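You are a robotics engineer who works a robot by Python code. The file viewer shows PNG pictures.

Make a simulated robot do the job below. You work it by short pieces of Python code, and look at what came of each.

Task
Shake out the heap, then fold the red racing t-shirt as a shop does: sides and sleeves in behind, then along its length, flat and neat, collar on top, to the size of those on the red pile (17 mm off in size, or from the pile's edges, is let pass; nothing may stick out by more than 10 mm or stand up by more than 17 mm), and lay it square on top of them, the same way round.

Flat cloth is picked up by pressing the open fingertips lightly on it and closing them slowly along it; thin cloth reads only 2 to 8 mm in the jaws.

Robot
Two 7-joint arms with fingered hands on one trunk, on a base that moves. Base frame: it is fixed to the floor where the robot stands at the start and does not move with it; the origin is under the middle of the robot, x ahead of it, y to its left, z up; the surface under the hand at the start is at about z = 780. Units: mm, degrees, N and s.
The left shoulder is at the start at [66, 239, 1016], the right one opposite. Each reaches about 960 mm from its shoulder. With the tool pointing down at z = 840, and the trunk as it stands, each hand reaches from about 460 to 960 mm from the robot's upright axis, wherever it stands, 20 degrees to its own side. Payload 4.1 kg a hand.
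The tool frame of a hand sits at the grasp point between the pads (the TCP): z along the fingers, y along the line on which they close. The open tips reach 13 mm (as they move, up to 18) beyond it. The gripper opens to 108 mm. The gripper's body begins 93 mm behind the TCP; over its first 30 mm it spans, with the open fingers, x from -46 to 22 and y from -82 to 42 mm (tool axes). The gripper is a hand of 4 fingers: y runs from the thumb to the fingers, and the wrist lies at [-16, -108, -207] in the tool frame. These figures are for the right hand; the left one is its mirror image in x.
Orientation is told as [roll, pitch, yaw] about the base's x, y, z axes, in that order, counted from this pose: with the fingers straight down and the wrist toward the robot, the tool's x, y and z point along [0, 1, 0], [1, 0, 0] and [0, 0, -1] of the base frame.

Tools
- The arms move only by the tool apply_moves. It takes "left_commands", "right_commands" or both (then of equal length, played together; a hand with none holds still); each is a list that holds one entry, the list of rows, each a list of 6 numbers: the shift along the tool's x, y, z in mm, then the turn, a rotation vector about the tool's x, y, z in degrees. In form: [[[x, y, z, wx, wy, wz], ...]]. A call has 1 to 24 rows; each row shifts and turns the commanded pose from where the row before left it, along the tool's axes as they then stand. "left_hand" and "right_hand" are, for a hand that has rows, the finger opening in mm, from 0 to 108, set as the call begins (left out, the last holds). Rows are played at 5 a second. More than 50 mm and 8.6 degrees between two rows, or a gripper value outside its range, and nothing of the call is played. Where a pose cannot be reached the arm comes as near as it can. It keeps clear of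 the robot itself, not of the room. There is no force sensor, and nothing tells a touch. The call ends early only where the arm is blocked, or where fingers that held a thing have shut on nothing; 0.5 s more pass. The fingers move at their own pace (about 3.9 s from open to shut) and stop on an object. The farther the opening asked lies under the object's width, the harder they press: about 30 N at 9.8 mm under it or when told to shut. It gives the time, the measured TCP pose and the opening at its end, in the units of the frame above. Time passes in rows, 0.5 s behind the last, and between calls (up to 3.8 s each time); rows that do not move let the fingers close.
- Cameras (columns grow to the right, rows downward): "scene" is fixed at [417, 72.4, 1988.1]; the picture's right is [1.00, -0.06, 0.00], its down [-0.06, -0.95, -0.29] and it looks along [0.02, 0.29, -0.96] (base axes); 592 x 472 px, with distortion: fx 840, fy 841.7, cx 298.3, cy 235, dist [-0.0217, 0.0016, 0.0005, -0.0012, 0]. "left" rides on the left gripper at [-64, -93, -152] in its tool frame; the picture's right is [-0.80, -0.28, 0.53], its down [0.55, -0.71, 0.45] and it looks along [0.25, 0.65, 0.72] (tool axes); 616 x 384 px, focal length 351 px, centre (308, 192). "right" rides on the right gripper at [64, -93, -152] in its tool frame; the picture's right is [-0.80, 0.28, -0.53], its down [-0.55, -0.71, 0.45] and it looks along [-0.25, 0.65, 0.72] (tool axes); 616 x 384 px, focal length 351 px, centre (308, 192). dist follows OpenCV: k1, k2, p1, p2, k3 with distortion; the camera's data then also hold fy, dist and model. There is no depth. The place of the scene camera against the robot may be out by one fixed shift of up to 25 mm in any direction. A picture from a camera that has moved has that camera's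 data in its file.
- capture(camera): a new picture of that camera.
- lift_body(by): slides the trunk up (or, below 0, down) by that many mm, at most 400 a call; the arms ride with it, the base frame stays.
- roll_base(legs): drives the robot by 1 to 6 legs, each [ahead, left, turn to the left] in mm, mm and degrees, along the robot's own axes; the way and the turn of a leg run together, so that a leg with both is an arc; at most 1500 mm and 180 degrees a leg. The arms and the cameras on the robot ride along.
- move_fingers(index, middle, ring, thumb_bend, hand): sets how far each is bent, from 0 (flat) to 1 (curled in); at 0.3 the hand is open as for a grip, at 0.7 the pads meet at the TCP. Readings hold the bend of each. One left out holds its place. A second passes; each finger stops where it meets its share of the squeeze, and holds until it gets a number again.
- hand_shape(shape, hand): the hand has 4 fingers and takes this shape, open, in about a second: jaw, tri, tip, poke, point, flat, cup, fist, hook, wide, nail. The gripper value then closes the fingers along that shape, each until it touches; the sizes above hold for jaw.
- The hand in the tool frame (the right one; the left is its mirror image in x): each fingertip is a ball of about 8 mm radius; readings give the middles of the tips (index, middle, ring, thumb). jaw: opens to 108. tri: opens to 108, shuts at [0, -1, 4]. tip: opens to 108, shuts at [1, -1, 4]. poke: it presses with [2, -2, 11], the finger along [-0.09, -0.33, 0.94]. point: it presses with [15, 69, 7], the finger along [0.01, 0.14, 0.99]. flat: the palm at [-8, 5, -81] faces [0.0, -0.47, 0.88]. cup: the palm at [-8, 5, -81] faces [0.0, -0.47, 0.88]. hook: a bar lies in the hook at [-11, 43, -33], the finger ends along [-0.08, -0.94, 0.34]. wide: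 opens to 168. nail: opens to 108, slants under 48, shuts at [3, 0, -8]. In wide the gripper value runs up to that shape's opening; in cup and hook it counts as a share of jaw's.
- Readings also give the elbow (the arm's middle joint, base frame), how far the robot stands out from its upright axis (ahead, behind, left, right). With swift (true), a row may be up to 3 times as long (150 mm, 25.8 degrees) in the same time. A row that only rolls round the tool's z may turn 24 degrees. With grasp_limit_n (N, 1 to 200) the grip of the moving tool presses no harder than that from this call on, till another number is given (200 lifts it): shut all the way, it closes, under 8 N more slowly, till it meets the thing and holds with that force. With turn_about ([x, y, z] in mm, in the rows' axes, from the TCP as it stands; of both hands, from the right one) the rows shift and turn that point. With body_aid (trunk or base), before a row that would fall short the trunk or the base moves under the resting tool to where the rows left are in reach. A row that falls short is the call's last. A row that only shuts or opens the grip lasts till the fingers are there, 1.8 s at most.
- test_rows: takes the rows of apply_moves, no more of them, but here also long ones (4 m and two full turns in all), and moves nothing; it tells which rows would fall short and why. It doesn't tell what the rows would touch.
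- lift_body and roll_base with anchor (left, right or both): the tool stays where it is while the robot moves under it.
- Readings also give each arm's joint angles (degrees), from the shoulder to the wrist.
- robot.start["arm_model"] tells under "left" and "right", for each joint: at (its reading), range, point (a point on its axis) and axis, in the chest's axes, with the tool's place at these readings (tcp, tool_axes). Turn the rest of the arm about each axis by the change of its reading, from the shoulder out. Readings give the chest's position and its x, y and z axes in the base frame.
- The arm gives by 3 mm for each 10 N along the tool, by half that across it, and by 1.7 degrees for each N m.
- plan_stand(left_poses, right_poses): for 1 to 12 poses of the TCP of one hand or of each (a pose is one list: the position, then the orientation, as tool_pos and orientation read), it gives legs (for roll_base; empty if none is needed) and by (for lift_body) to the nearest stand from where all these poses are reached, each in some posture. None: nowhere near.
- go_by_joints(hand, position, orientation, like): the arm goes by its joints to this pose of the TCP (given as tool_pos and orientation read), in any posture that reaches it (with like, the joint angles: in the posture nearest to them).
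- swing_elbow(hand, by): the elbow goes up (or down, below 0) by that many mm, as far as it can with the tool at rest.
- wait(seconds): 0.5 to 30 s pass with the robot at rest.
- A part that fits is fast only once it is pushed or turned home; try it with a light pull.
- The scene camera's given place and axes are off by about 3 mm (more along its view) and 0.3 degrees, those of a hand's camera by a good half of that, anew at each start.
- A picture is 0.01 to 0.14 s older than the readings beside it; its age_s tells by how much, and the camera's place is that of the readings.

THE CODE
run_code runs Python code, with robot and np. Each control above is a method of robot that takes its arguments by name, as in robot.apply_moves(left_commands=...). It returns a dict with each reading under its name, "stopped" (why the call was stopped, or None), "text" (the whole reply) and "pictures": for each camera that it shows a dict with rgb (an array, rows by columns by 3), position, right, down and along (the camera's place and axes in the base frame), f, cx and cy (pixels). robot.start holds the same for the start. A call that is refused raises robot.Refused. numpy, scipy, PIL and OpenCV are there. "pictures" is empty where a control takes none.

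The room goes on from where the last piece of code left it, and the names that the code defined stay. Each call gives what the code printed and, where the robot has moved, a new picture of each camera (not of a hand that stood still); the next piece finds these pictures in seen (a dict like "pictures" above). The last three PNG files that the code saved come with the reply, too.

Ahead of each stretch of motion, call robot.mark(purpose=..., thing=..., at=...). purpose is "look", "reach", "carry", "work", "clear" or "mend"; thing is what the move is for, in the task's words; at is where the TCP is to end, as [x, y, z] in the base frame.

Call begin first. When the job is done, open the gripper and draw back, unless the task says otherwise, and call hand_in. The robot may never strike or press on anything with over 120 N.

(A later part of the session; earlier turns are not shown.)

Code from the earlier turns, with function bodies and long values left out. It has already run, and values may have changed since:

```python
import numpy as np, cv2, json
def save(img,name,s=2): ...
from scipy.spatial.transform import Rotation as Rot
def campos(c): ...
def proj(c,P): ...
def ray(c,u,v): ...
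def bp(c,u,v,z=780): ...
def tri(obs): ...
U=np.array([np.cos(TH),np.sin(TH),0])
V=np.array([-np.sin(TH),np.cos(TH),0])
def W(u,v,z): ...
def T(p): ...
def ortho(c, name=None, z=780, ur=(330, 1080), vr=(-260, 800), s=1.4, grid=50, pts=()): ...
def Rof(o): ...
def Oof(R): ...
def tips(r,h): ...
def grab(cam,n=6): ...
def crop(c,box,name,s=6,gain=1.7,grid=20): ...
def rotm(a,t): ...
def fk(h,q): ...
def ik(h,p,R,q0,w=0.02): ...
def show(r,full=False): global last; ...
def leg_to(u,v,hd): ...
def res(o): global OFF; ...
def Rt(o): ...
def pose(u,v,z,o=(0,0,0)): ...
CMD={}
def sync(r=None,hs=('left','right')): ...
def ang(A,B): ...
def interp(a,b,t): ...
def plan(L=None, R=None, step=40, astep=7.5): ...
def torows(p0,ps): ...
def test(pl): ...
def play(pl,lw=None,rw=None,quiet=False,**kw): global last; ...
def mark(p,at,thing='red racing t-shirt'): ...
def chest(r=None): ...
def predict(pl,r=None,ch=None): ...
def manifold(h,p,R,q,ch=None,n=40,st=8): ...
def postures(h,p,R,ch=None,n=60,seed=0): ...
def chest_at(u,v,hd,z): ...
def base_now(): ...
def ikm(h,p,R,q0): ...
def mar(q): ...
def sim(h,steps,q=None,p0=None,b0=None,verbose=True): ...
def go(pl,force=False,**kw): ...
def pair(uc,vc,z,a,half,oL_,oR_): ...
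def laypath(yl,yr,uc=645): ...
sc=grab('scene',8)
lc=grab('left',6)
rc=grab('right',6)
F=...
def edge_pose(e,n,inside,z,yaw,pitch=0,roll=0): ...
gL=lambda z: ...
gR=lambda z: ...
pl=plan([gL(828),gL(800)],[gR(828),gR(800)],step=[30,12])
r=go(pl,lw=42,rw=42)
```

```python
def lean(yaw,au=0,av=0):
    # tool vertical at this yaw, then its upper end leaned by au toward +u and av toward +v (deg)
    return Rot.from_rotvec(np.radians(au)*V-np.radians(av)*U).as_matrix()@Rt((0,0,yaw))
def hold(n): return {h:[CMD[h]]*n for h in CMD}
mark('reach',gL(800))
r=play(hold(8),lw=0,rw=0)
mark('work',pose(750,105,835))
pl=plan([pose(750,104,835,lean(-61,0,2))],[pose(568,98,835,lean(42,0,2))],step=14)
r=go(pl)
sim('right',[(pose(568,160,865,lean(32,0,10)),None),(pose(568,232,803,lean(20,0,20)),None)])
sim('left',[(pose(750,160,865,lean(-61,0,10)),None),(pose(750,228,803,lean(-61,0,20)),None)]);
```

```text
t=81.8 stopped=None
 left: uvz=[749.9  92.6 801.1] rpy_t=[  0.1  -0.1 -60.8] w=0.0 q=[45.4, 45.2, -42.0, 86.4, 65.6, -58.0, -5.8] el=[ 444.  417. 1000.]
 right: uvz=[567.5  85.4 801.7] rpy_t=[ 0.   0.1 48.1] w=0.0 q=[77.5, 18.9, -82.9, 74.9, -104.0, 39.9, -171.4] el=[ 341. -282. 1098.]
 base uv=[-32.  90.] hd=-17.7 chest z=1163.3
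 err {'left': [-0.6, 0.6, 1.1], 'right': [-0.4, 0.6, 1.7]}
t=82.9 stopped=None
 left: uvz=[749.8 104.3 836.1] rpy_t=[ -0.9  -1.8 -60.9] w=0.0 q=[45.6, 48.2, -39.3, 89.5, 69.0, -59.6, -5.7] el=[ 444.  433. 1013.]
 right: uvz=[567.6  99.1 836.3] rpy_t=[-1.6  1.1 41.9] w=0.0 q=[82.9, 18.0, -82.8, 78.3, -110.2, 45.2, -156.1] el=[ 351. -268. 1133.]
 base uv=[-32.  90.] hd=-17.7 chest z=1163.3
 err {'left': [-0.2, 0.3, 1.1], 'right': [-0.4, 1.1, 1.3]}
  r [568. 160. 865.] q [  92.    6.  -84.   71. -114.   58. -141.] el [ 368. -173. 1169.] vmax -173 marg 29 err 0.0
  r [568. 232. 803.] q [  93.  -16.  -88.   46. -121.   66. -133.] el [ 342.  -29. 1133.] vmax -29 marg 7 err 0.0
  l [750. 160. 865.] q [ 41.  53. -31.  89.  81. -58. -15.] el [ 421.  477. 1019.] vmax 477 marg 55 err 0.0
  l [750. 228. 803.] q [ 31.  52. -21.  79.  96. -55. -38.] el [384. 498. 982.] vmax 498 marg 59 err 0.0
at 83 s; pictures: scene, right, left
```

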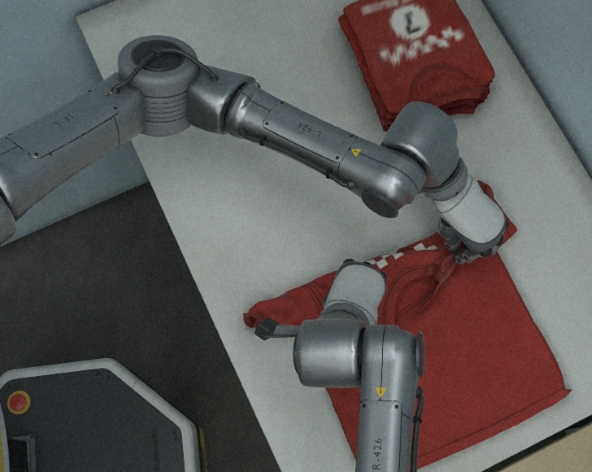

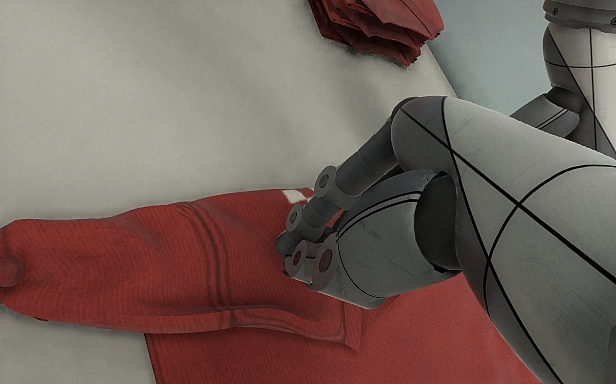

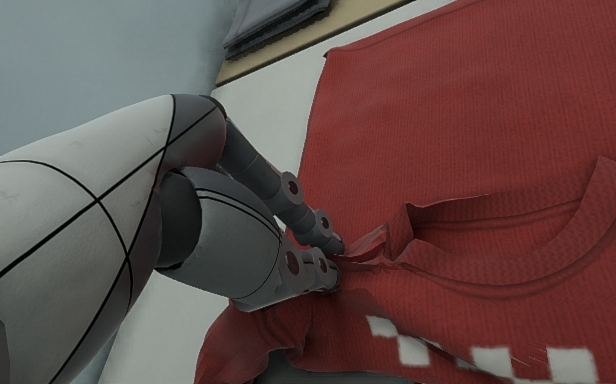

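```python
rc=grab('right',5);lc=grab('left',4);sc=grab('scene',4)
ortho(rc,'a.png',z=792,ur=(440,680),vr=(-20,200),s=5,grid=20)
crop(rc,(140,240,400,384),'b.png',5,1.8,10)
print(tri([(rc,360,350),(lc,603,156)]), T(tri([(rc,360,350),(lc,603,156)])[0]))
```

```text
(array([557.76986853, 264.12204119, 793.36302831]), [array([-1.5, -1.1]), array([-1.3, -2. ])]) [616.09707477  35.94542187 793.36302831]
at 83 s; pictures: a.png, b.png
```

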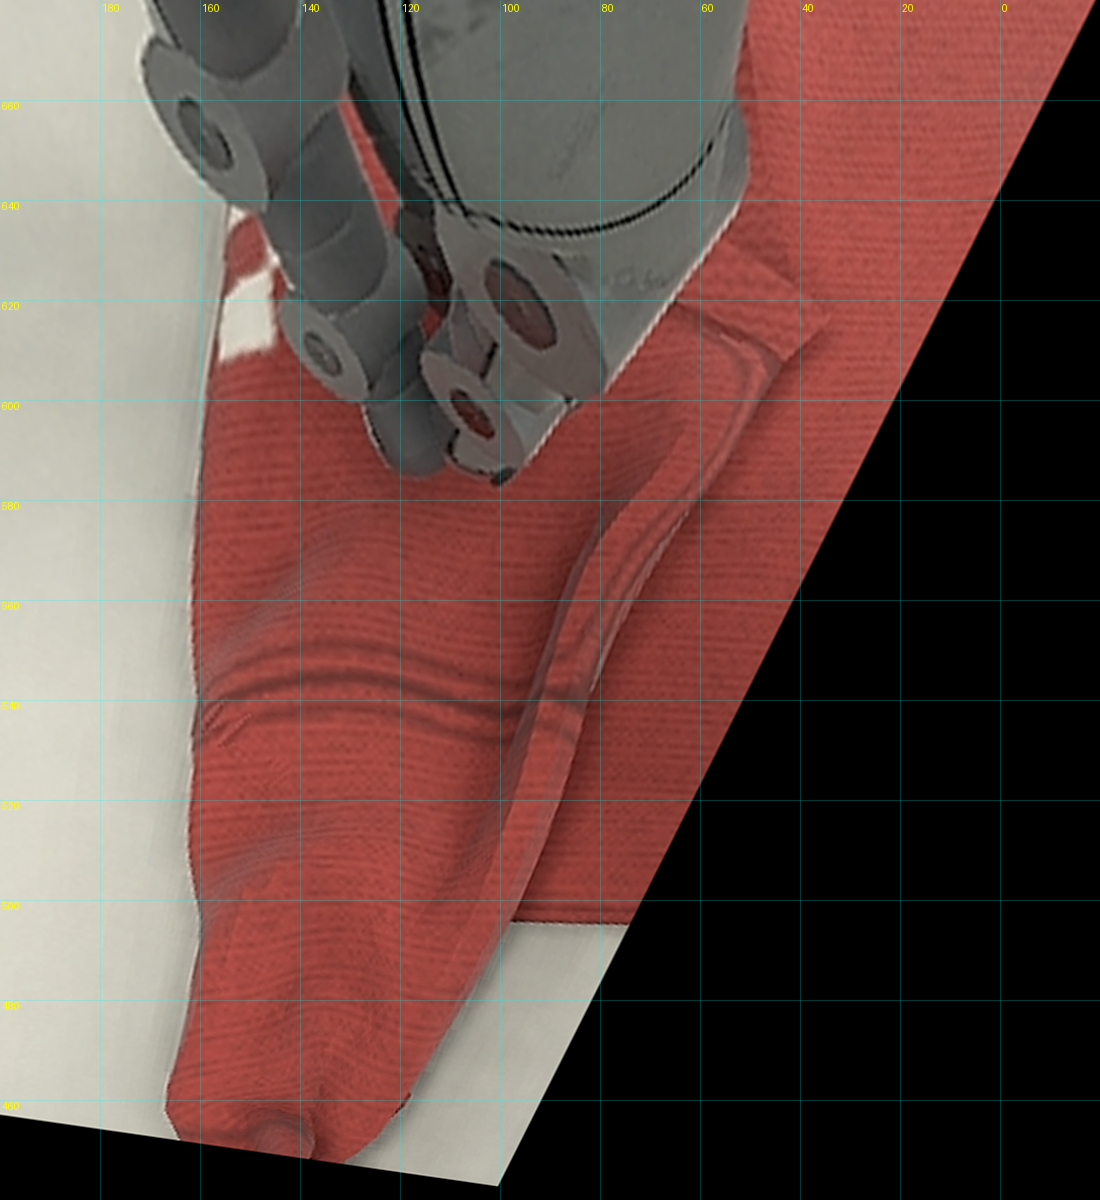

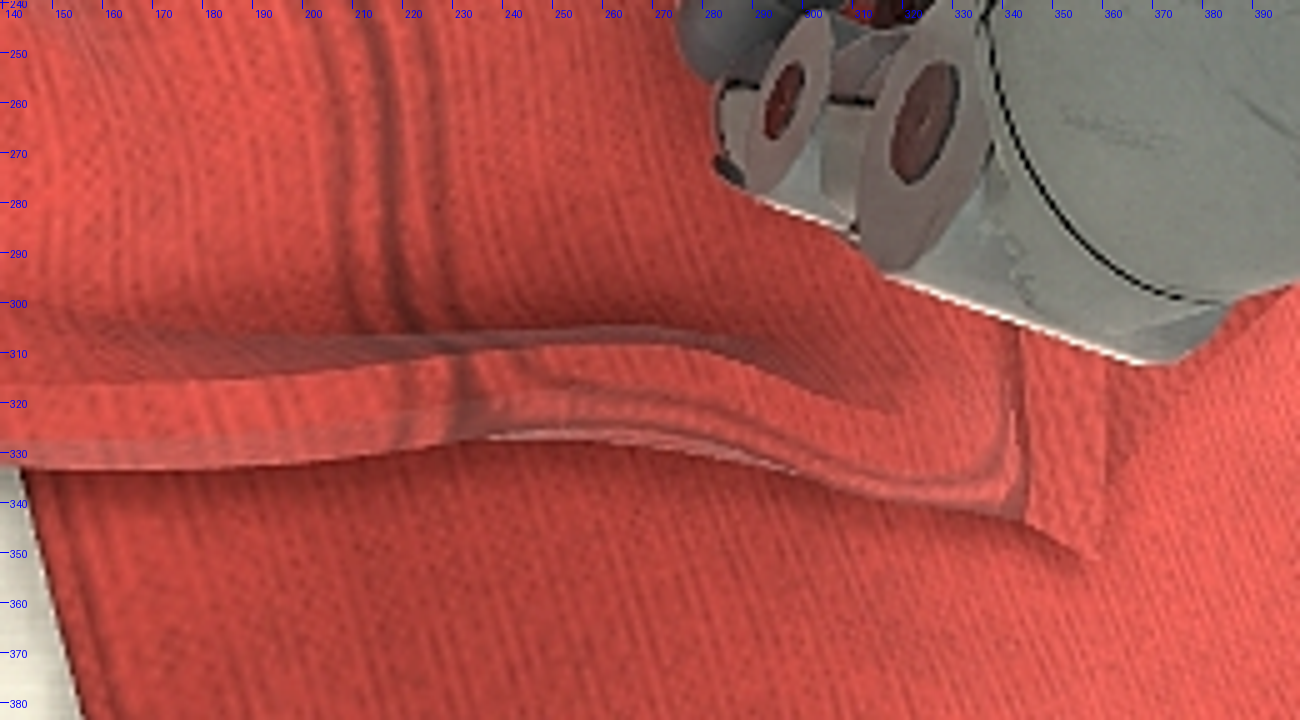

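```python
mark('mend',pose(566,87,797.5))
pl=plan(None,[pose(566,89,826,(0,0,42)),pose(566,88,820,(0,0,42)),pose(566,87,814,(0,0,42)),pose(566,87,809,(0,0,42)),pose(566,87,806,(0,0,42)),pose(566,87,803,(0,0,42)),pose(566,87,800,(0,0,42)),pose(566,87,797.5,(0,0,42))],step=14)
pl['right']=[CMD['right']]*2+pl['right']
r=go(pl,rw=46)
print([T(p).round(1).tolist() for p in tips(r,'right')])
r=play({'right':[CMD['right']]*8},rw=0)
mark('work',pose(567,100,835))
r=go(plan(None,[pose(567,102,835,lean(40,0,2))],step=14))
```

```text
t=86.8 stopped=None
 left: uvz=[749.1 104.5 836.5] rpy_t=[ -0.9  -1.8 -60.9] w=0.0 q=[45.5, 48.3, -39.3, 89.7, 69.0, -59.7, -5.6] el=[ 443.  435. 1014.]
 right: uvz=[565.7  88.1 799.1] rpy_t=[ 0.   0.1 42. ] w=46.1 q=[78.8, 18.5, -84.0, 77.2, -111.4, 41.1, -157.9] el=[ 344. -278. 1106.]
 base uv=[-32.  90.] hd=-17.7 chest z=1163.3
 err {'right': [-0.3, 1.1, 1.6]}
[[582.2, 114.4, 793.3], [593.8, 101.3, 794.7], [607.8, 87.0, 799.4], [543.4, 64.6, 795.7]]
t=90.9 stopped=None
 left: uvz=[749.1 104.4 836.5] rpy_t=[ -0.9  -1.8 -60.9] w=0.0 q=[45.5, 48.3, -39.3, 89.7, 69.0, -59.7, -5.6] el=[ 443.  435. 1014.]
 right: uvz=[565.7  88.  799.3] rpy_t=[ 0.   0.1 42. ] w=0.0 q=[78.9, 18.5, -84.0, 77.1, -111.3, 41.1, -157.9] el=[ 344. -278. 1106.]
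 base uv=[-32.  90.] hd=-17.7 chest z=1163.3
 err {'right': [-0.3, 1.0, 1.8]}
t=92.0 stopped=None
 left: uvz=[749.2 104.7 836.4] rpy_t=[ -0.9  -1.8 -60.9] w=0.0 q=[45.5, 48.3, -39.3, 89.7, 69.0, -59.7, -5.6] el=[ 443.  435. 1014.]
 right: uvz=[566.7 103.1 836.9] rpy_t=[-1.7  1.3 40.3] w=0.0 q=[83.5, 17.3, -82.9, 78.5, -111.7, 46.2, -152.9] el=[ 353. -262. 1135.]
 base uv=[-32.  90.] hd=-17.7 chest z=1163.3
 err {'right': [-0.3, 1.1, 1.9]}
at 92 s; pictures: scene
```

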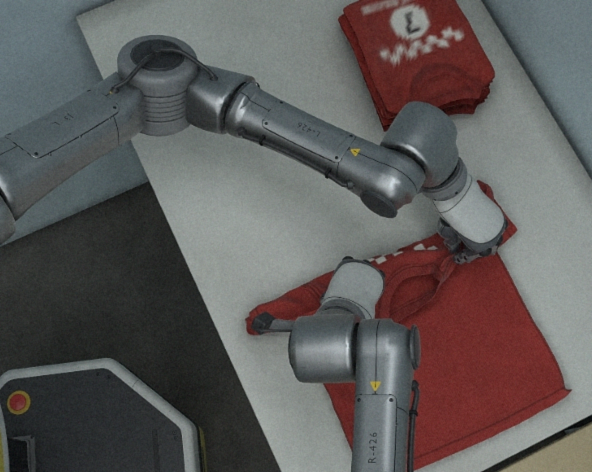

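```python
rc=grab('right',3);lc=grab('left',3)
crop(rc,(0,100,460,384),'a.png',2.5,1.8,50);crop(lc,(156,100,616,384),'b.png',2.5,1.8,50)
```

```text
at 92 s; pictures: a.png, b.png
```

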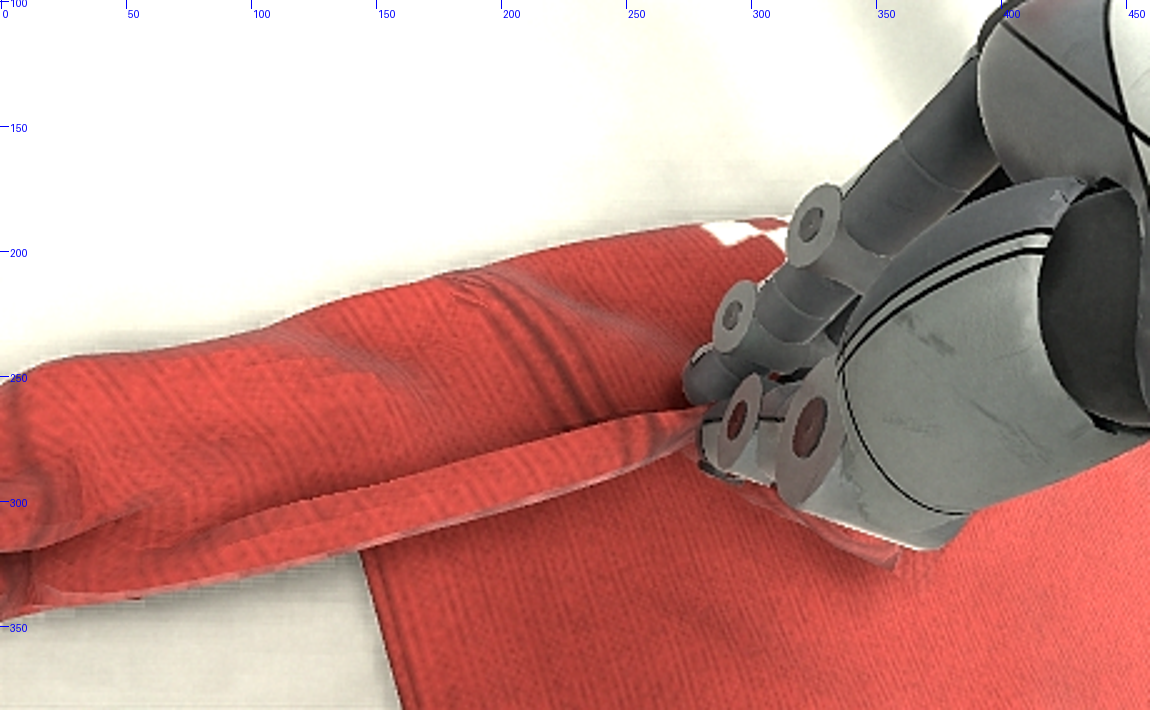

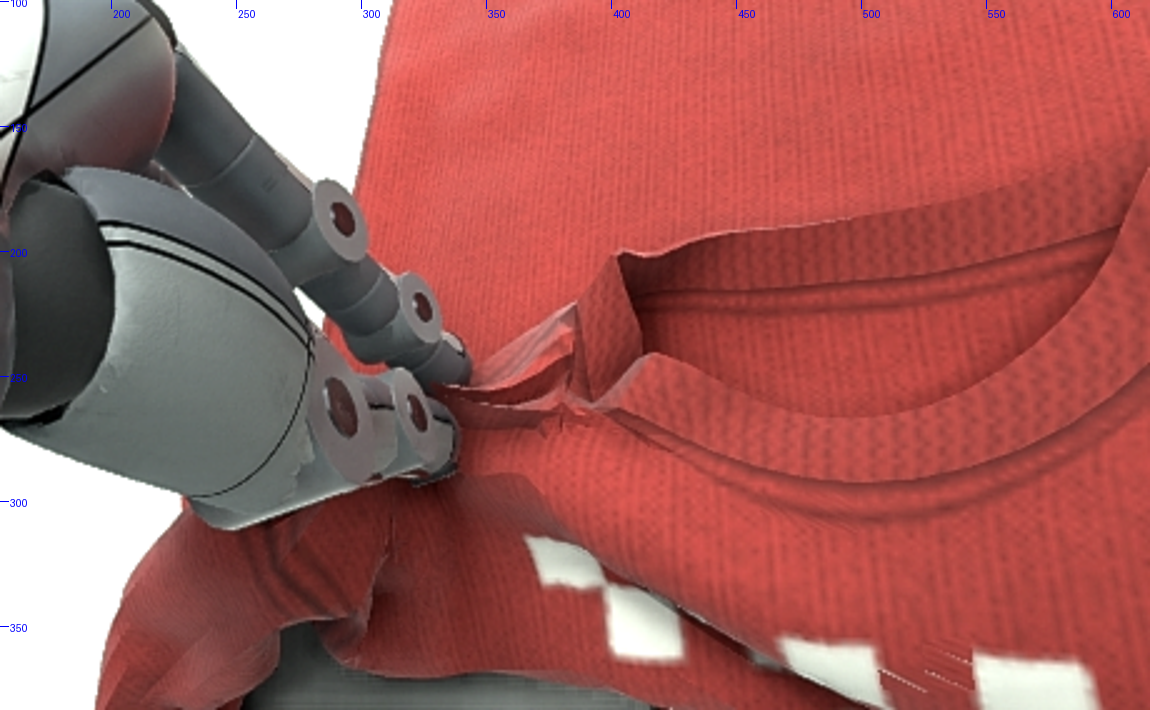

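```python
L=[pose(752,140,860,lean(-61,0,7)),pose(753,185,852,lean(-61,0,14)),pose(754,217,824,lean(-61,0,20)),pose(754,230,806,lean(-61,0,24))]
R=[pose(566,140,868,lean(34,0,7)),pose(564,190,860,lean(26,0,14)),pose(562,226,828,lean(20,0,20)),pose(562,242,806,lean(16,0,22))]
pl=plan(L,R,step=20);predict(pl)
mark('work',L[-1])
r=go(pl)
sc=grab('scene',4);ortho(sc,'a.png',z=785,ur=(360,1020),vr=(-220,480),s=1.8)
```

```text
left q [ 30.  52. -18.  77. 101. -55. -42.] elbow [385. 498. 979.] vmax 501.0 zmin 979.0 err 0.0
right q [  95.  -20.  -88.   43. -122.   70. -129.] elbow [ 336.   -6. 1134.] vmax -6.0 zmin 1134.0 err 0.0
NOT PLAYED: right hand would fall short: row 9, 11 (row 9: the arm would meet the robot's body; short by 16.0 mm and 3.0 degrees; no clear posture reaches the last pose from here; it does with the base 71.0 mm ahead and 71.0 to the left; it does with the tool turned by [12.0, 9.0, -2.0] degrees about the base axes; with body_aid the robot looks for a place from which the rows are in reach)
left fingertips at the last pose, as now bent (base frame): [[611.0, 484.0, 807.0], [624.0, 503.0, 802.0], [629.0, 516.0, 802.0], [606.0, 498.0, 801.0]]
right fingertips at the last pose, as now bent (base frame): [[426.0, 444.0, 800.0], [438.0, 430.0, 806.0], [446.0, 416.0, 818.0], [423.0, 432.0, 805.0]]
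Traceback (most recent call last):
  File "code46", line 6, in <module>
    r=go(pl)
  File "code23", line 6, in go
    print('NOT PLAYED:',t['text']);raise RuntimeError('short')
                                   ^^^^^^^^^^^^^^^^^^^^^^^^^^^
RuntimeError: short
at 92 s; pictures: scene
```

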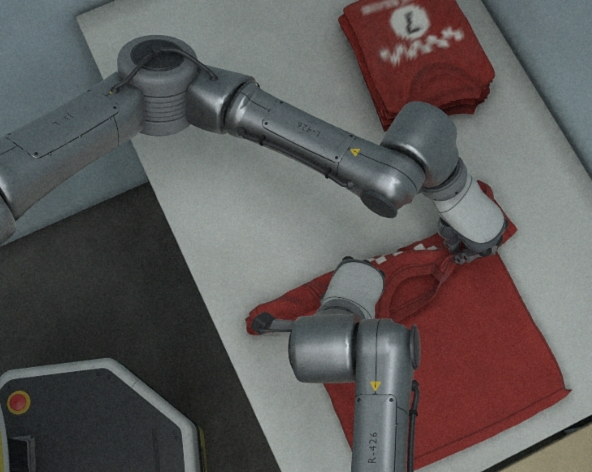

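```python
R=[pose(566,140,868,lean(34,0,3)),pose(564,190,860,lean(28,0,5)),pose(562,226,828,lean(24,0,7)),pose(562,242,805,lean(22,0,8))]
pl=plan(L,R,step=20);predict(pl)
mark('work',L[-1])
r=go(pl)
sc=grab('scene',4);ortho(sc,'a.png',z=785,ur=(360,1020),vr=(-220,480),s=1.8)
```

```text
left q [ 30.  52. -18.  77. 101. -55. -42.] elbow [385. 498. 979.] vmax 501.0 zmin 979.0 err 0.0
right q [  90.  -10.  -85.   57. -124.   60. -127.] elbow [ 359.  -80. 1125.] vmax -80.0 zmin 1125.0 err 0.0
t=94.9 stopped=None
 left: uvz=[753.9 230.4 807.3] rpy_t=[-12.1 -21.1 -58.5] w=0.0 q=[29.8, 53.5, -19.5, 79.3, 102.1, -53.5, -40.4] el=[381. 505. 984.]
 right: uvz=[561.6 243.5 806.6] rpy_t=[-7.4  3.1 22. ] w=0.0 q=[90.1, -9.1, -84.7, 58.1, -123.6, 59.9, -126.0] el=[ 358.  -82. 1129.]
 base uv=[-32.  90.] hd=-17.7 chest z=1163.3
 err {'left': [-0.1, 0.4, 1.3], 'right': [-0.4, 1.5, 1.6]}
at 97 s; pictures: scene, right, left, a.png
```

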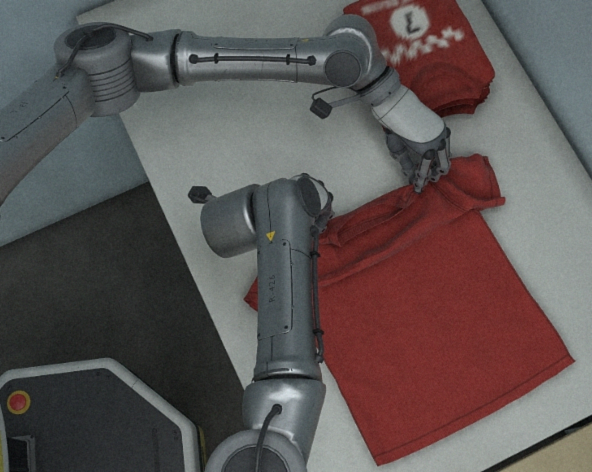

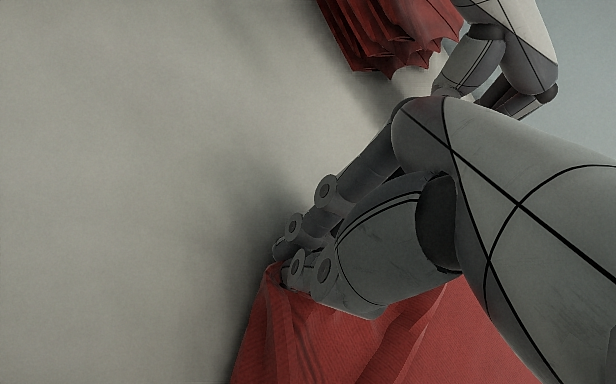

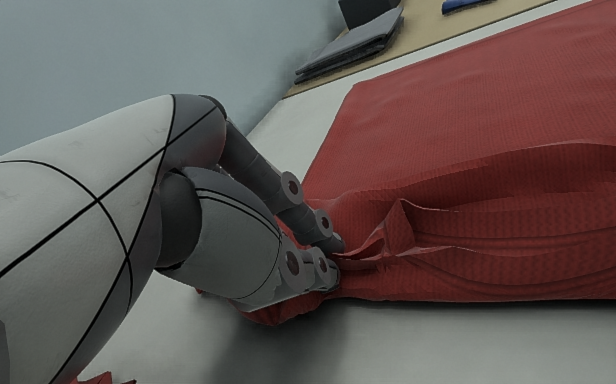

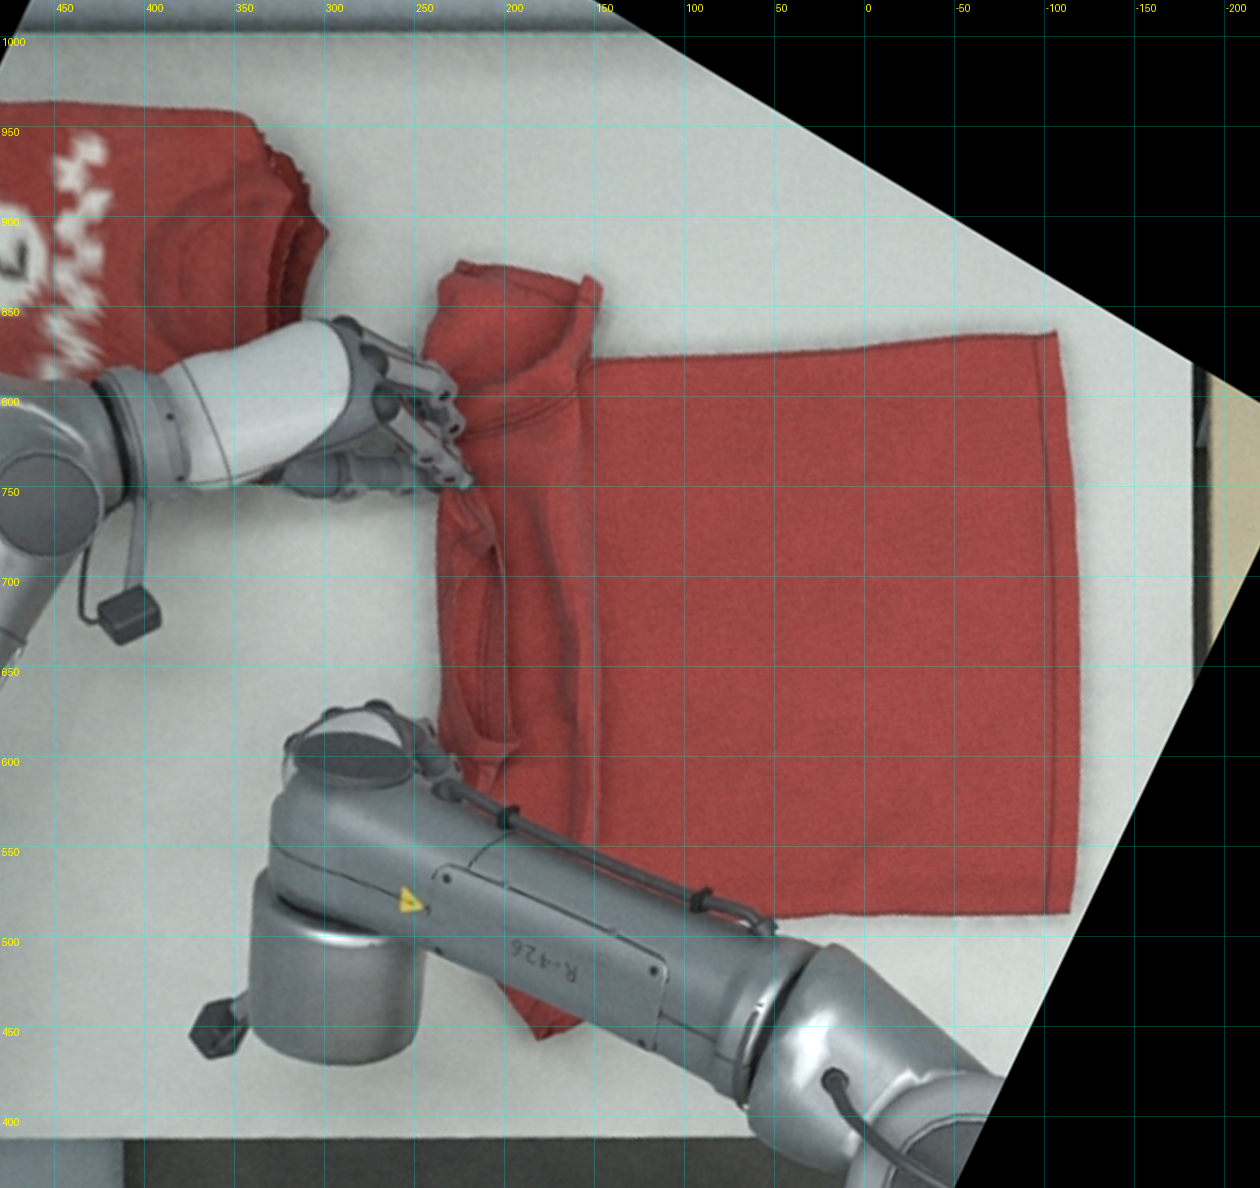

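```python
mark('clear',pose(750,250,880))
pl={'left':[CMD['left']]*5+[pose(754,236,818,lean(-61,0,22)),pose(754,243,838,lean(-61,0,18)),pose(752,250,862,lean(-61,0,12)),pose(750,255,885,lean(-61,0,6))],
    'right':[CMD['right']]*5+[pose(561,244,818,lean(22,0,8)),pose(560,240,840,lean(23,0,6)),pose(556,222,865,lean(24,0,3)),pose(550,195,890,lean(25,0,0))]}
r=go(pl,lw=44,rw=44)
sc=grab('scene',6);lc=grab('left',4);rc=grab('right',4)
ortho(sc,'a.png',z=790,ur=(400,920),vr=(60,380),s=2.6,grid=20);crop(lc,(256,100,616,384),'b.png',3.3,1.9);crop(rc,(0,100,360,384),'c.png',3.3,1.8)
```

```text
t=100.5 stopped=None
 left: uvz=[749.4 254.1 886.7] rpy_t=[ -2.6  -5.2 -60.8] w=44.6 q=[37.5, 63.8, -27.6, 91.9, 88.2, -60.7, -20.3] el=[ 399.  531. 1055.]
 right: uvz=[549.  195.  891.7] rpy_t=[ 0.   0.2 24.9] w=45.4 q=[91.8, 6.9, -79.1, 78.2, -120.2, 59.6, -124.1] el=[ 369. -180. 1172.]
 base uv=[-32.  90.] hd=-17.7 chest z=1162.4
 err {'left': [-0.6, -0.9, 1.7], 'right': [-1.0, 0.0, 1.7]}
at 100 s; pictures: scene, right, left, a.png, b.png, c.png
```

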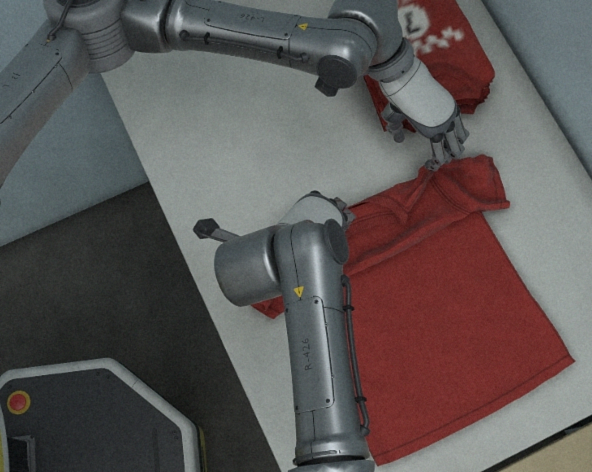

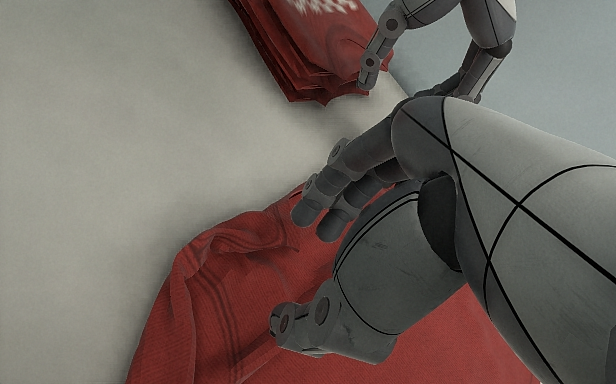

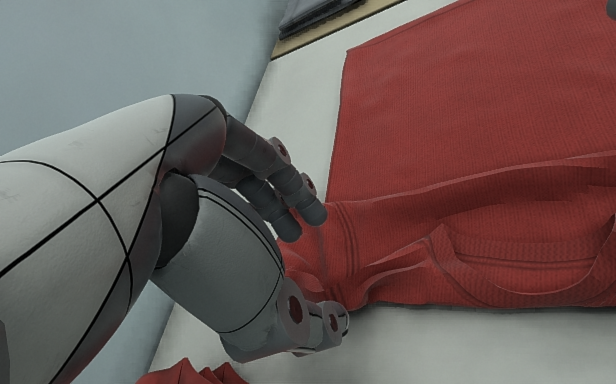

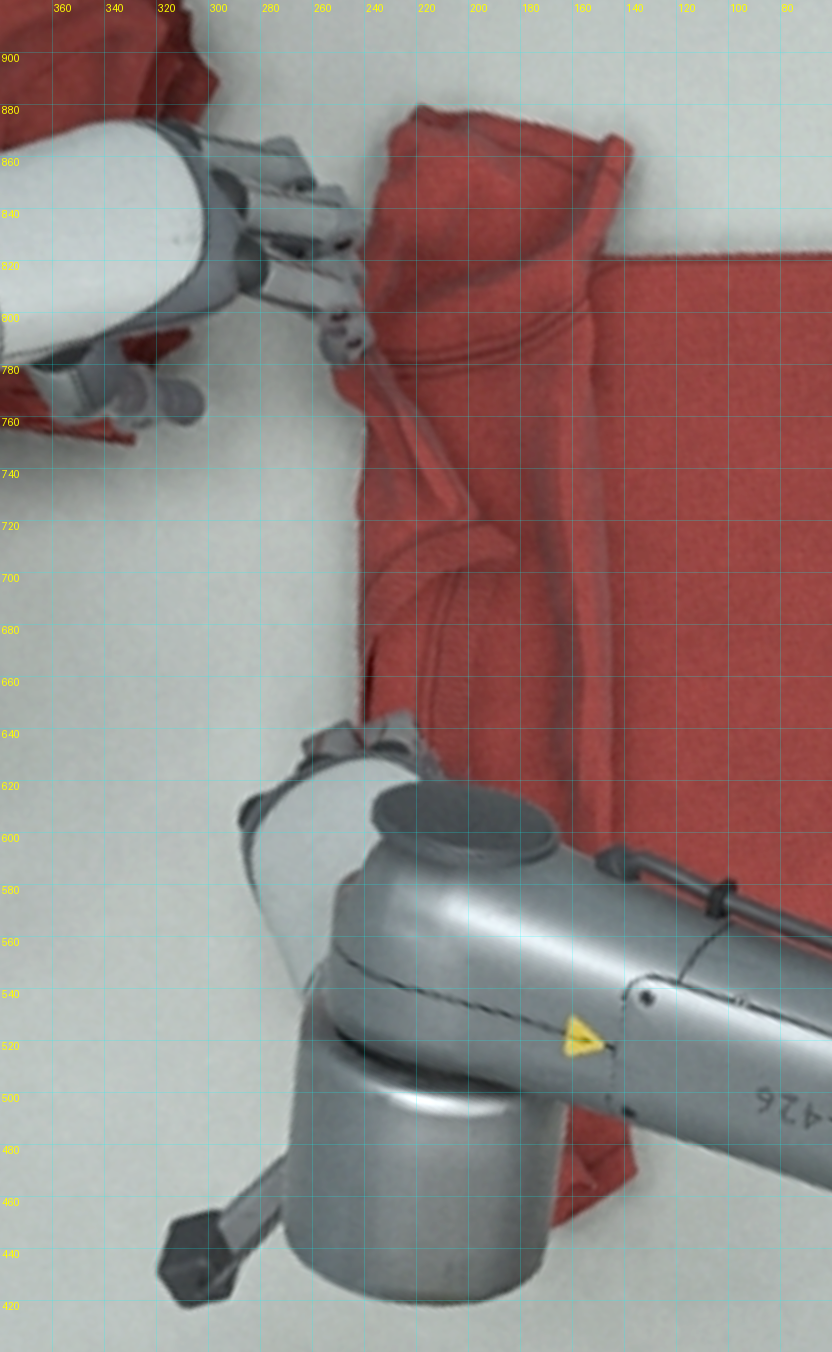

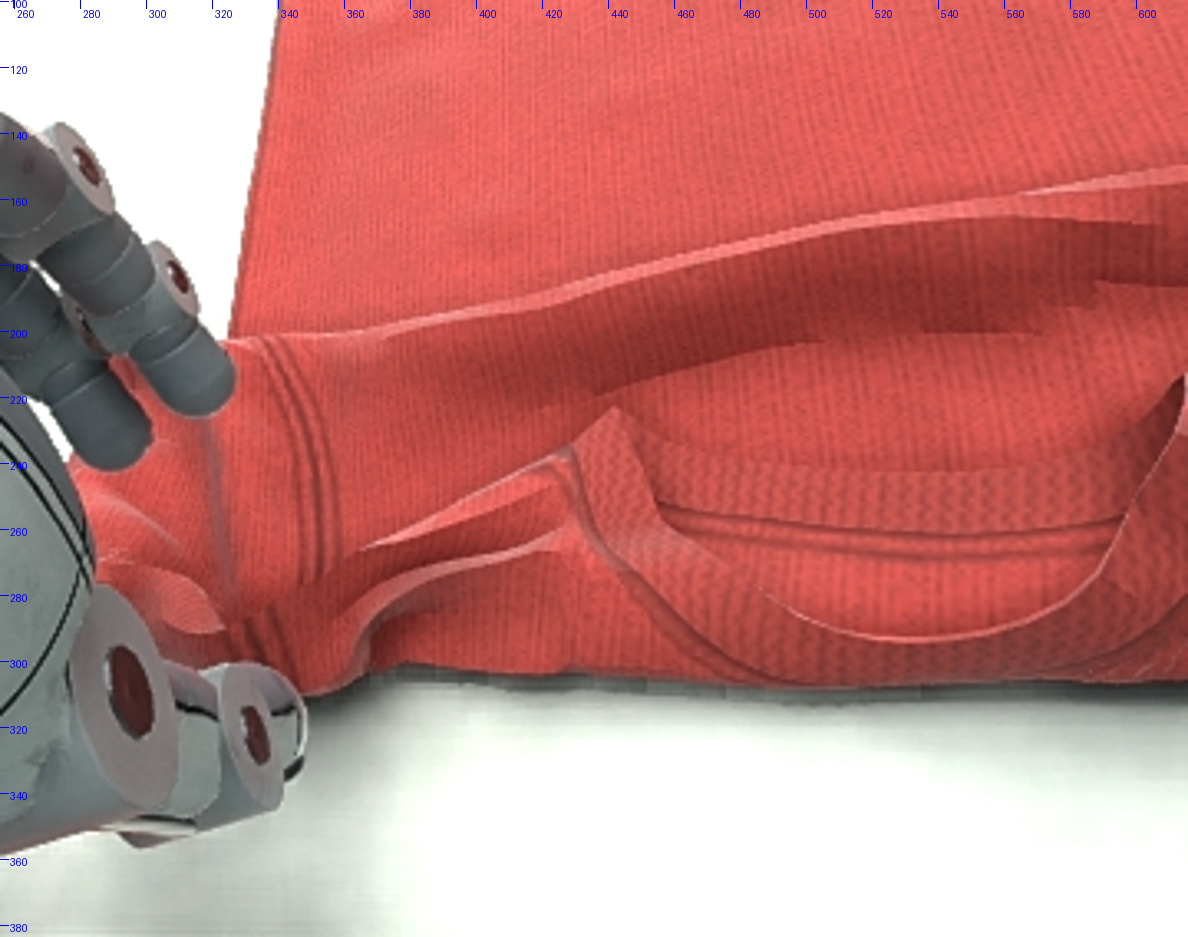

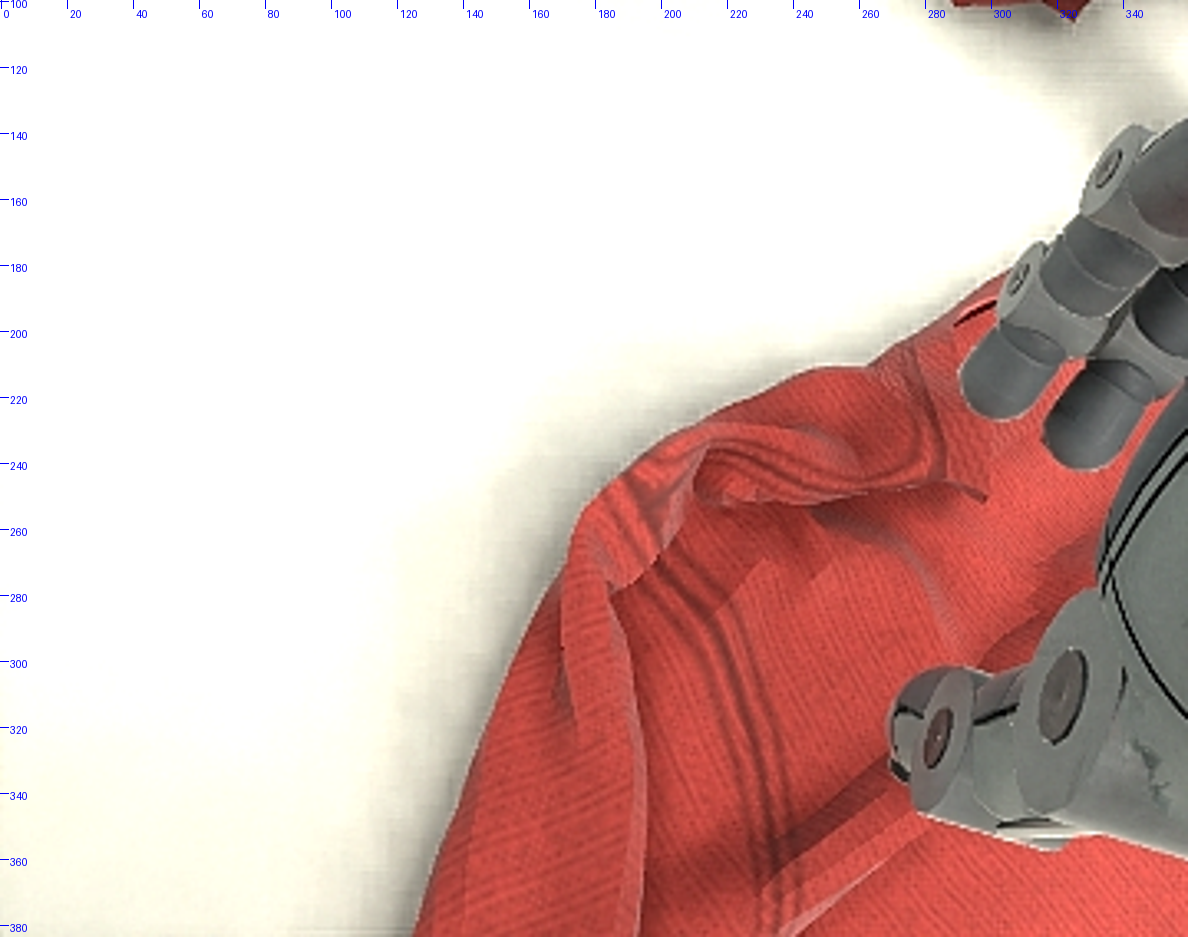

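```python
crop(sc,(340,140,520,270),'a.png',7,1.9,10);crop(lc,(340,140,616,320),'b.png',5,2.0,10)
F={'tipF':[(sc,409,224.5),(lc,442,222.5)],'tipN':[(rc,298.5,251),(lc,614.5,213)],'neckF':[(sc,410,211),(lc,428,237)]}
for k,ob in F.items():
    X,e=tri(ob);print(k,T(X).round(1),np.round(e,1).tolist())
print(proj(sc,[W(709,183,790),W(720,200,790)]))
```

```text
tipF [712.5 177.9 785.9] [[-1.4, 0.7], [-3.2, -0.1]]
tipN [612.8 194.4 809.2] [[-1.0, -0.3], [-1.2, -1.4]]
neckF [721.  194.  794.4] [[-1.6, 1.0], [-4.0, -0.1]]
[[404.34956684 222.43834205]
 [405.60659285 209.75398547]]
at 100 s; pictures: a.png, b.png
```

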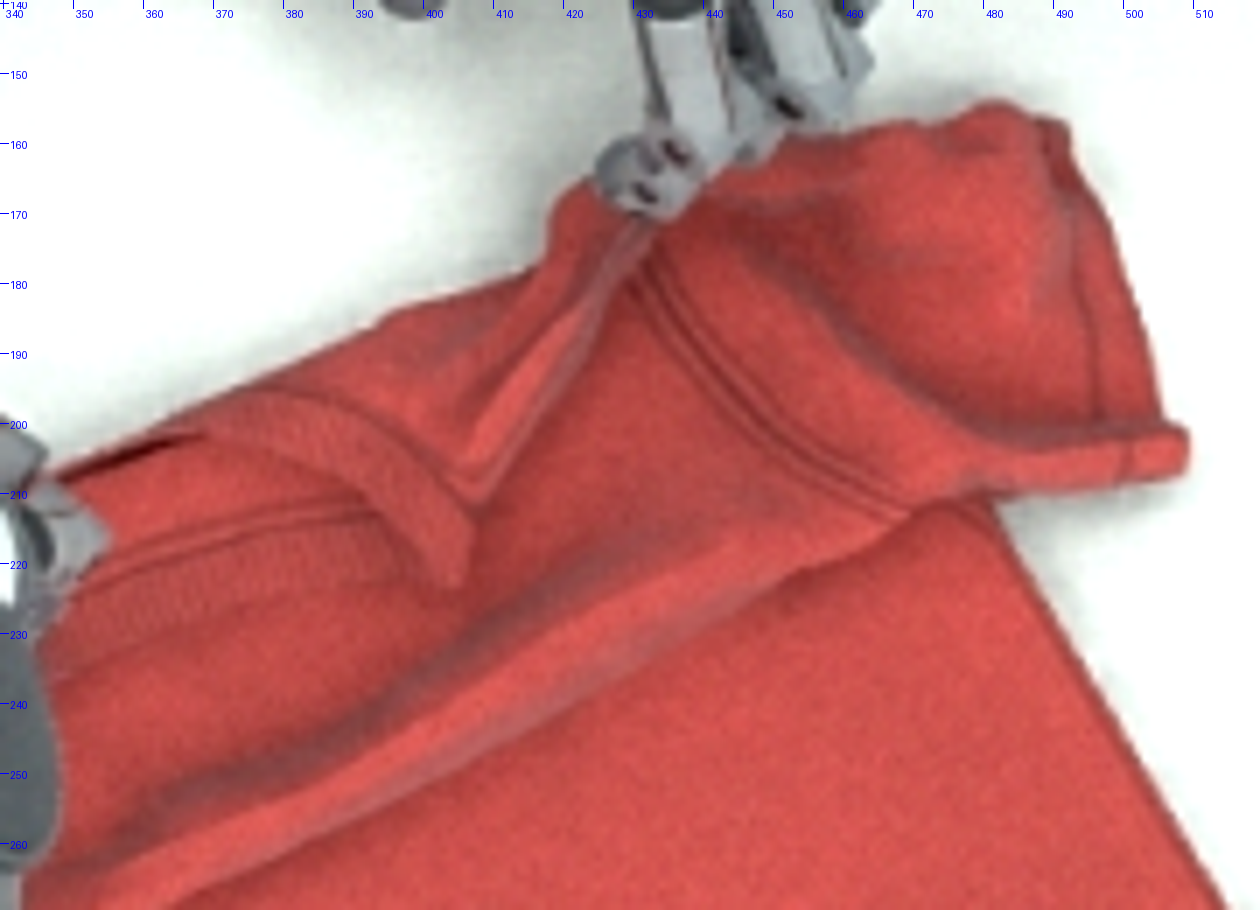

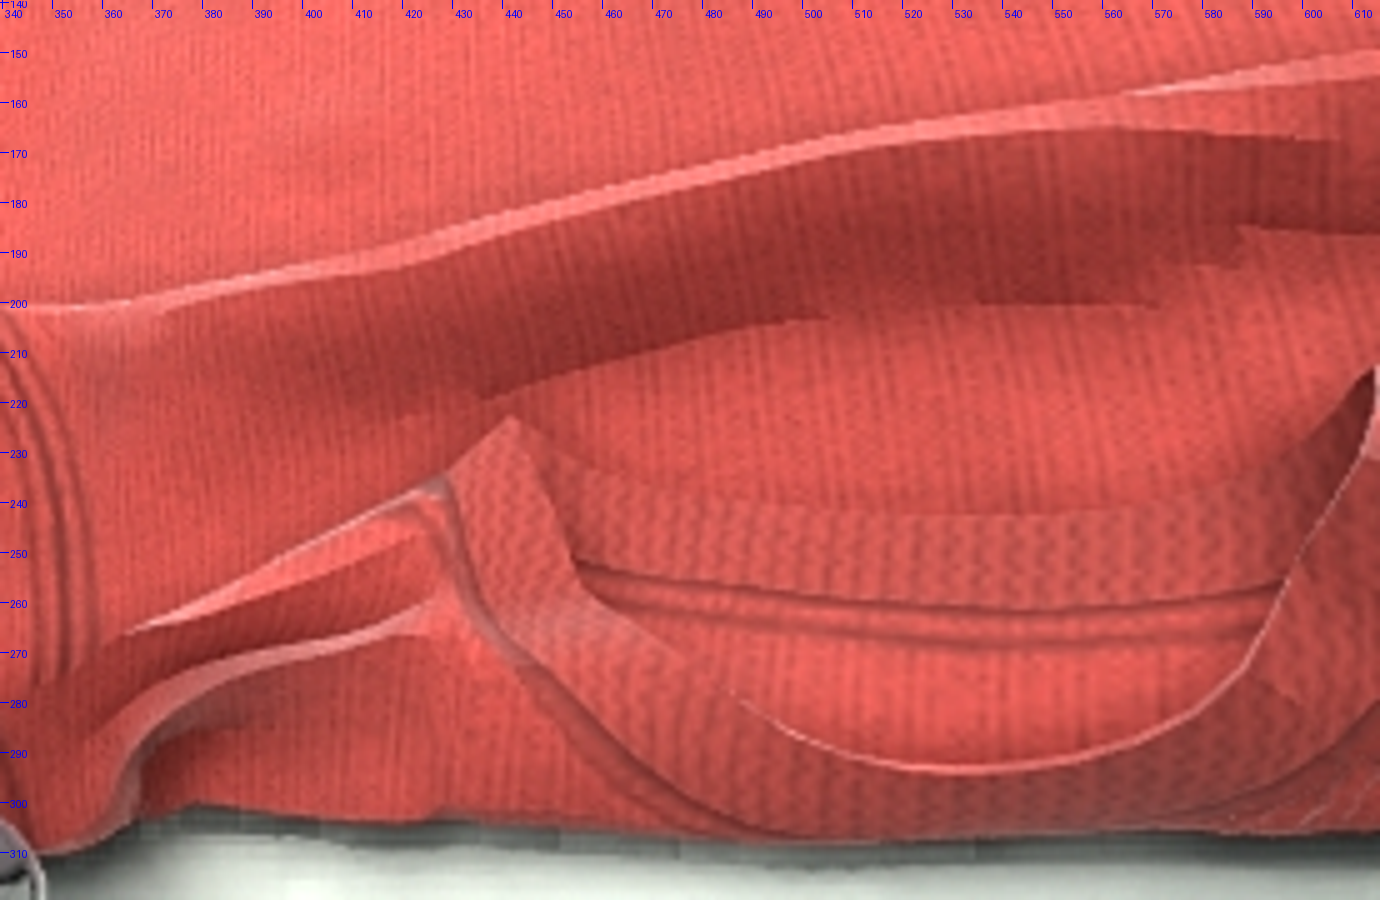

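```python
F={'tipF':[(sc,404.3,223.3),(lc,442,222.7)],'neckF':[(sc,408,210.5),(lc,428.5,236.5)],'backF':[(sc,393,213),(lc,454.5,252.5)],
'seamF':[(sc,429,177),(lc,352,276)],'ridgeF':[(sc,470,213.5),(lc,337,201)],'neckN':[(rc,286,245.5),(lc,622,235)],'tipN':[(rc,298.5,251),(lc,615.5,212.5)]}
for k,ob in F.items():
    X,e=tri(ob);print(k,T(X).round(1),np.round(e,1).tolist())
# ridge height from its line in both views
for px in [(500,170),(560,159)]:
    for z in (795,805,815): print(px,z,T(bp(lc,*px,z)).round(0),proj(sc,bp(lc,*px,z)).round(0))
```

```text
tipF [708.4 181.5 791.2] [[0.2, -0.1], [0.5, 0.0]]
neckF [718.7 195.4 797.5] [[-1.1, 0.6], [-2.8, -0.1]]
backF [701.2 204.3 787. ] [[0.1, -0.0], [0.1, 0.0]]
seamF [772.1 227.6 803.4] [[-0.2, 0.2], [-0.6, 0.1]]
ridgeF [802.4 151.4 796.1] [[-0.3, 0.4], [-0.8, 0.1]]
neckN [611.3 204.2 801.8] [[-1.2, -0.4], [-1.4, -1.7]]
tipN [612.4 194.4 809.8] [[-1.0, -0.3], [-1.2, -1.4]]
(500, 170) 795 [666. 144. 795.] [[391. 256.]]
(500, 170) 805 [666. 151. 805.] [[389. 250.]]
(500, 170) 815 [665. 159. 815.] [[387. 244.]]
(560, 159) 795 [630. 142. 795.] [[370. 267.]]
(560, 159) 805 [631. 150. 805.] [[369. 261.]]
(560, 159) 815 [631. 157. 815.] [[367. 254.]]
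at 100 s; pictures: none, as the robot has not moved
```

```python
Bn=(-15,80,0,1163)
ylp,yrp=-80,40
Ls=[(None,Bn),(pose(726,201,825,(0,0,ylp)),None),(pose(726,201,799,(0,0,ylp)),None),(pose(724,250,838,lean(ylp,0,8)),None),(pose(722,298,803,lean(ylp,0,20)),None),(pose(860,190,830,(0,0,0)),None)]
Rs=[(None,Bn),(pose(607,203,825,(0,0,yrp)),None),(pose(607,203,802,(0,0,yrp)),None),(pose(606,252,840,lean(yrp,0,4)),None),(pose(606,305,803,lean(yrp,0,10)),None),(pose(825,-100,830,(0,0,0)),None)]
sim('left',Ls);sim('right',Rs);
```

```text
l [750. 255. 885.] q [ 57.  40. -39.  75.  85. -66. -28.] el [ 389.  492. 1045.] vmax 519 marg 49 err 0.0
  l [726. 201. 825.] q [ 59.  32. -44.  69.  87. -71. -45.] el [ 406.  443. 1031.] vmax 469 marg 44 err 0.0
  l [726. 201. 799.] q [ 58.  31. -45.  66.  86. -69. -48.] el [ 404.  437. 1021.] vmax 437 marg 46 err 0.0
  l [724. 250. 838.] q [ 55.  37. -37.  68.  95. -72. -54.] el [ 389.  477. 1027.] vmax 477 marg 43 err 0.0
  l [722. 298. 803.] q [ 52.  35. -28.  53. 105. -77. -72.] el [ 379.  479. 1008.] vmax 479 marg 38 err 0.0
  l [860. 190. 830.] q [ 65.  14. -45.  44.  31. -60.  40.] el [ 429.  317. 1031.] vmax 486 marg 37 err 0.0
  r [550. 195. 890.] q [  88.   27.  -81.   96. -125.   66. -109.] el [ 458. -187. 1183.] vmax -182 marg 35 err 0.0
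  r [607. 203. 825.] q [  81.   24.  -84.   79. -118.   47. -137.] el [ 455. -185. 1135.] vmax -185 marg 35 err 0.0
  r [607. 203. 802.] q [  80.   23.  -85.   77. -120.   45. -137.] el [ 454. -182. 1121.] vmax -182 marg 35 err 0.0
  r [606. 252. 840.] q [  85.   16.  -84.   71. -116.   52. -139.] el [ 457. -125. 1145.] vmax -125 marg 33 err 0.0
  r [606. 305. 803.] q [  85.    3.  -84.   54. -115.   54. -145.] el [ 438.  -42. 1122.] vmax -42 marg 26 err 0.0
  r [ 825. -100.  830.] q [  76.   36.  -79.   46. -108.   45. -146.] el [ 437. -271. 1126.] vmax -69 marg 26 err 0.0
at 100 s; pictures: none, as the robot has not moved
```

```python
mark('reach',pose(726,201,799))
r=robot.roll_base(legs=[leg_to(-15,80,0)],anchor='both');show(r);sync()
pl=plan([pose(727,203,835,(0,0,ylp)),pose(727,201,815,(0,0,ylp))],[pose(606,203,838,(0,0,yrp)),pose(607,203,820,(0,0,yrp))],step=[25,12])
r=go(pl,lw=27,rw=32)
lc=grab('left',3);rc=grab('right',3)
for h in ['left','right']: print(h,[T(p).round(1).tolist() for p in tips(r,h)])
crop(lc,(230,140,480,340),'a.png',4.5,1.9);crop(rc,(170,140,420,340),'b.png',4.5,1.8)
print(proj(lc,[W(708.4,181.5,791.2),W(719,196,797.5)]),proj(rc,[W(612.4,194.4,809.8)]))
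```

```text
t=103.6 stopped=None
 left: uvz=[749.7 252.6 886.8] rpy_t=[ -2.9  -5.5 -60.8] w=44.6 q=[56.0, 41.6, -38.8, 78.9, 84.6, -65.6, -25.7] el=[ 387.  499. 1043.]
 right: uvz=[550.3 193.8 891.8] rpy_t=[ 0.1  0.  25.1] w=45.4 q=[88.5, 26.6, -81.4, 97.3, -125.6, 66.6, -107.3] el=[ 461. -189. 1189.]
 base uv=[-11.  77.] hd=-0.2 chest z=1163.7
t=105.9 stopped=None
 left: uvz=[727.  203.1 814.5] rpy_t=[  0.1  -0.2 -80.1] w=26.6 q=[57.1, 33.7, -44.0, 71.6, 86.2, -69.9, -44.9] el=[ 404.  449. 1024.]
 right: uvz=[607.1 204.2 820.5] rpy_t=[ 0.2 -0.2 39.8] w=31.7 q=[82.2, 23.9, -85.0, 80.1, -119.8, 46.4, -134.4] el=[ 458. -186. 1139.]
 base uv=[-11.  77.] hd=-0.2 chest z=1163.7
 err {'left': [0.0, 2.1, -0.5], 'right': [0.1, 1.2, 0.5]}
left [[722.0, 181.2, 810.5], [740.4, 183.3, 810.9], [757.8, 186.1, 815.3], [724.8, 224.9, 812.3]]
right [[620.6, 226.3, 816.5], [631.9, 211.8, 814.8], [643.5, 198.2, 819.9], [590.2, 187.7, 817.8]]
[[355.71729908 231.61471065]
 [340.03641736 256.5730586 ]] [[306.90160762 281.81961697]]
at 106 s; pictures: scene, right, left, a.png, b.png
```

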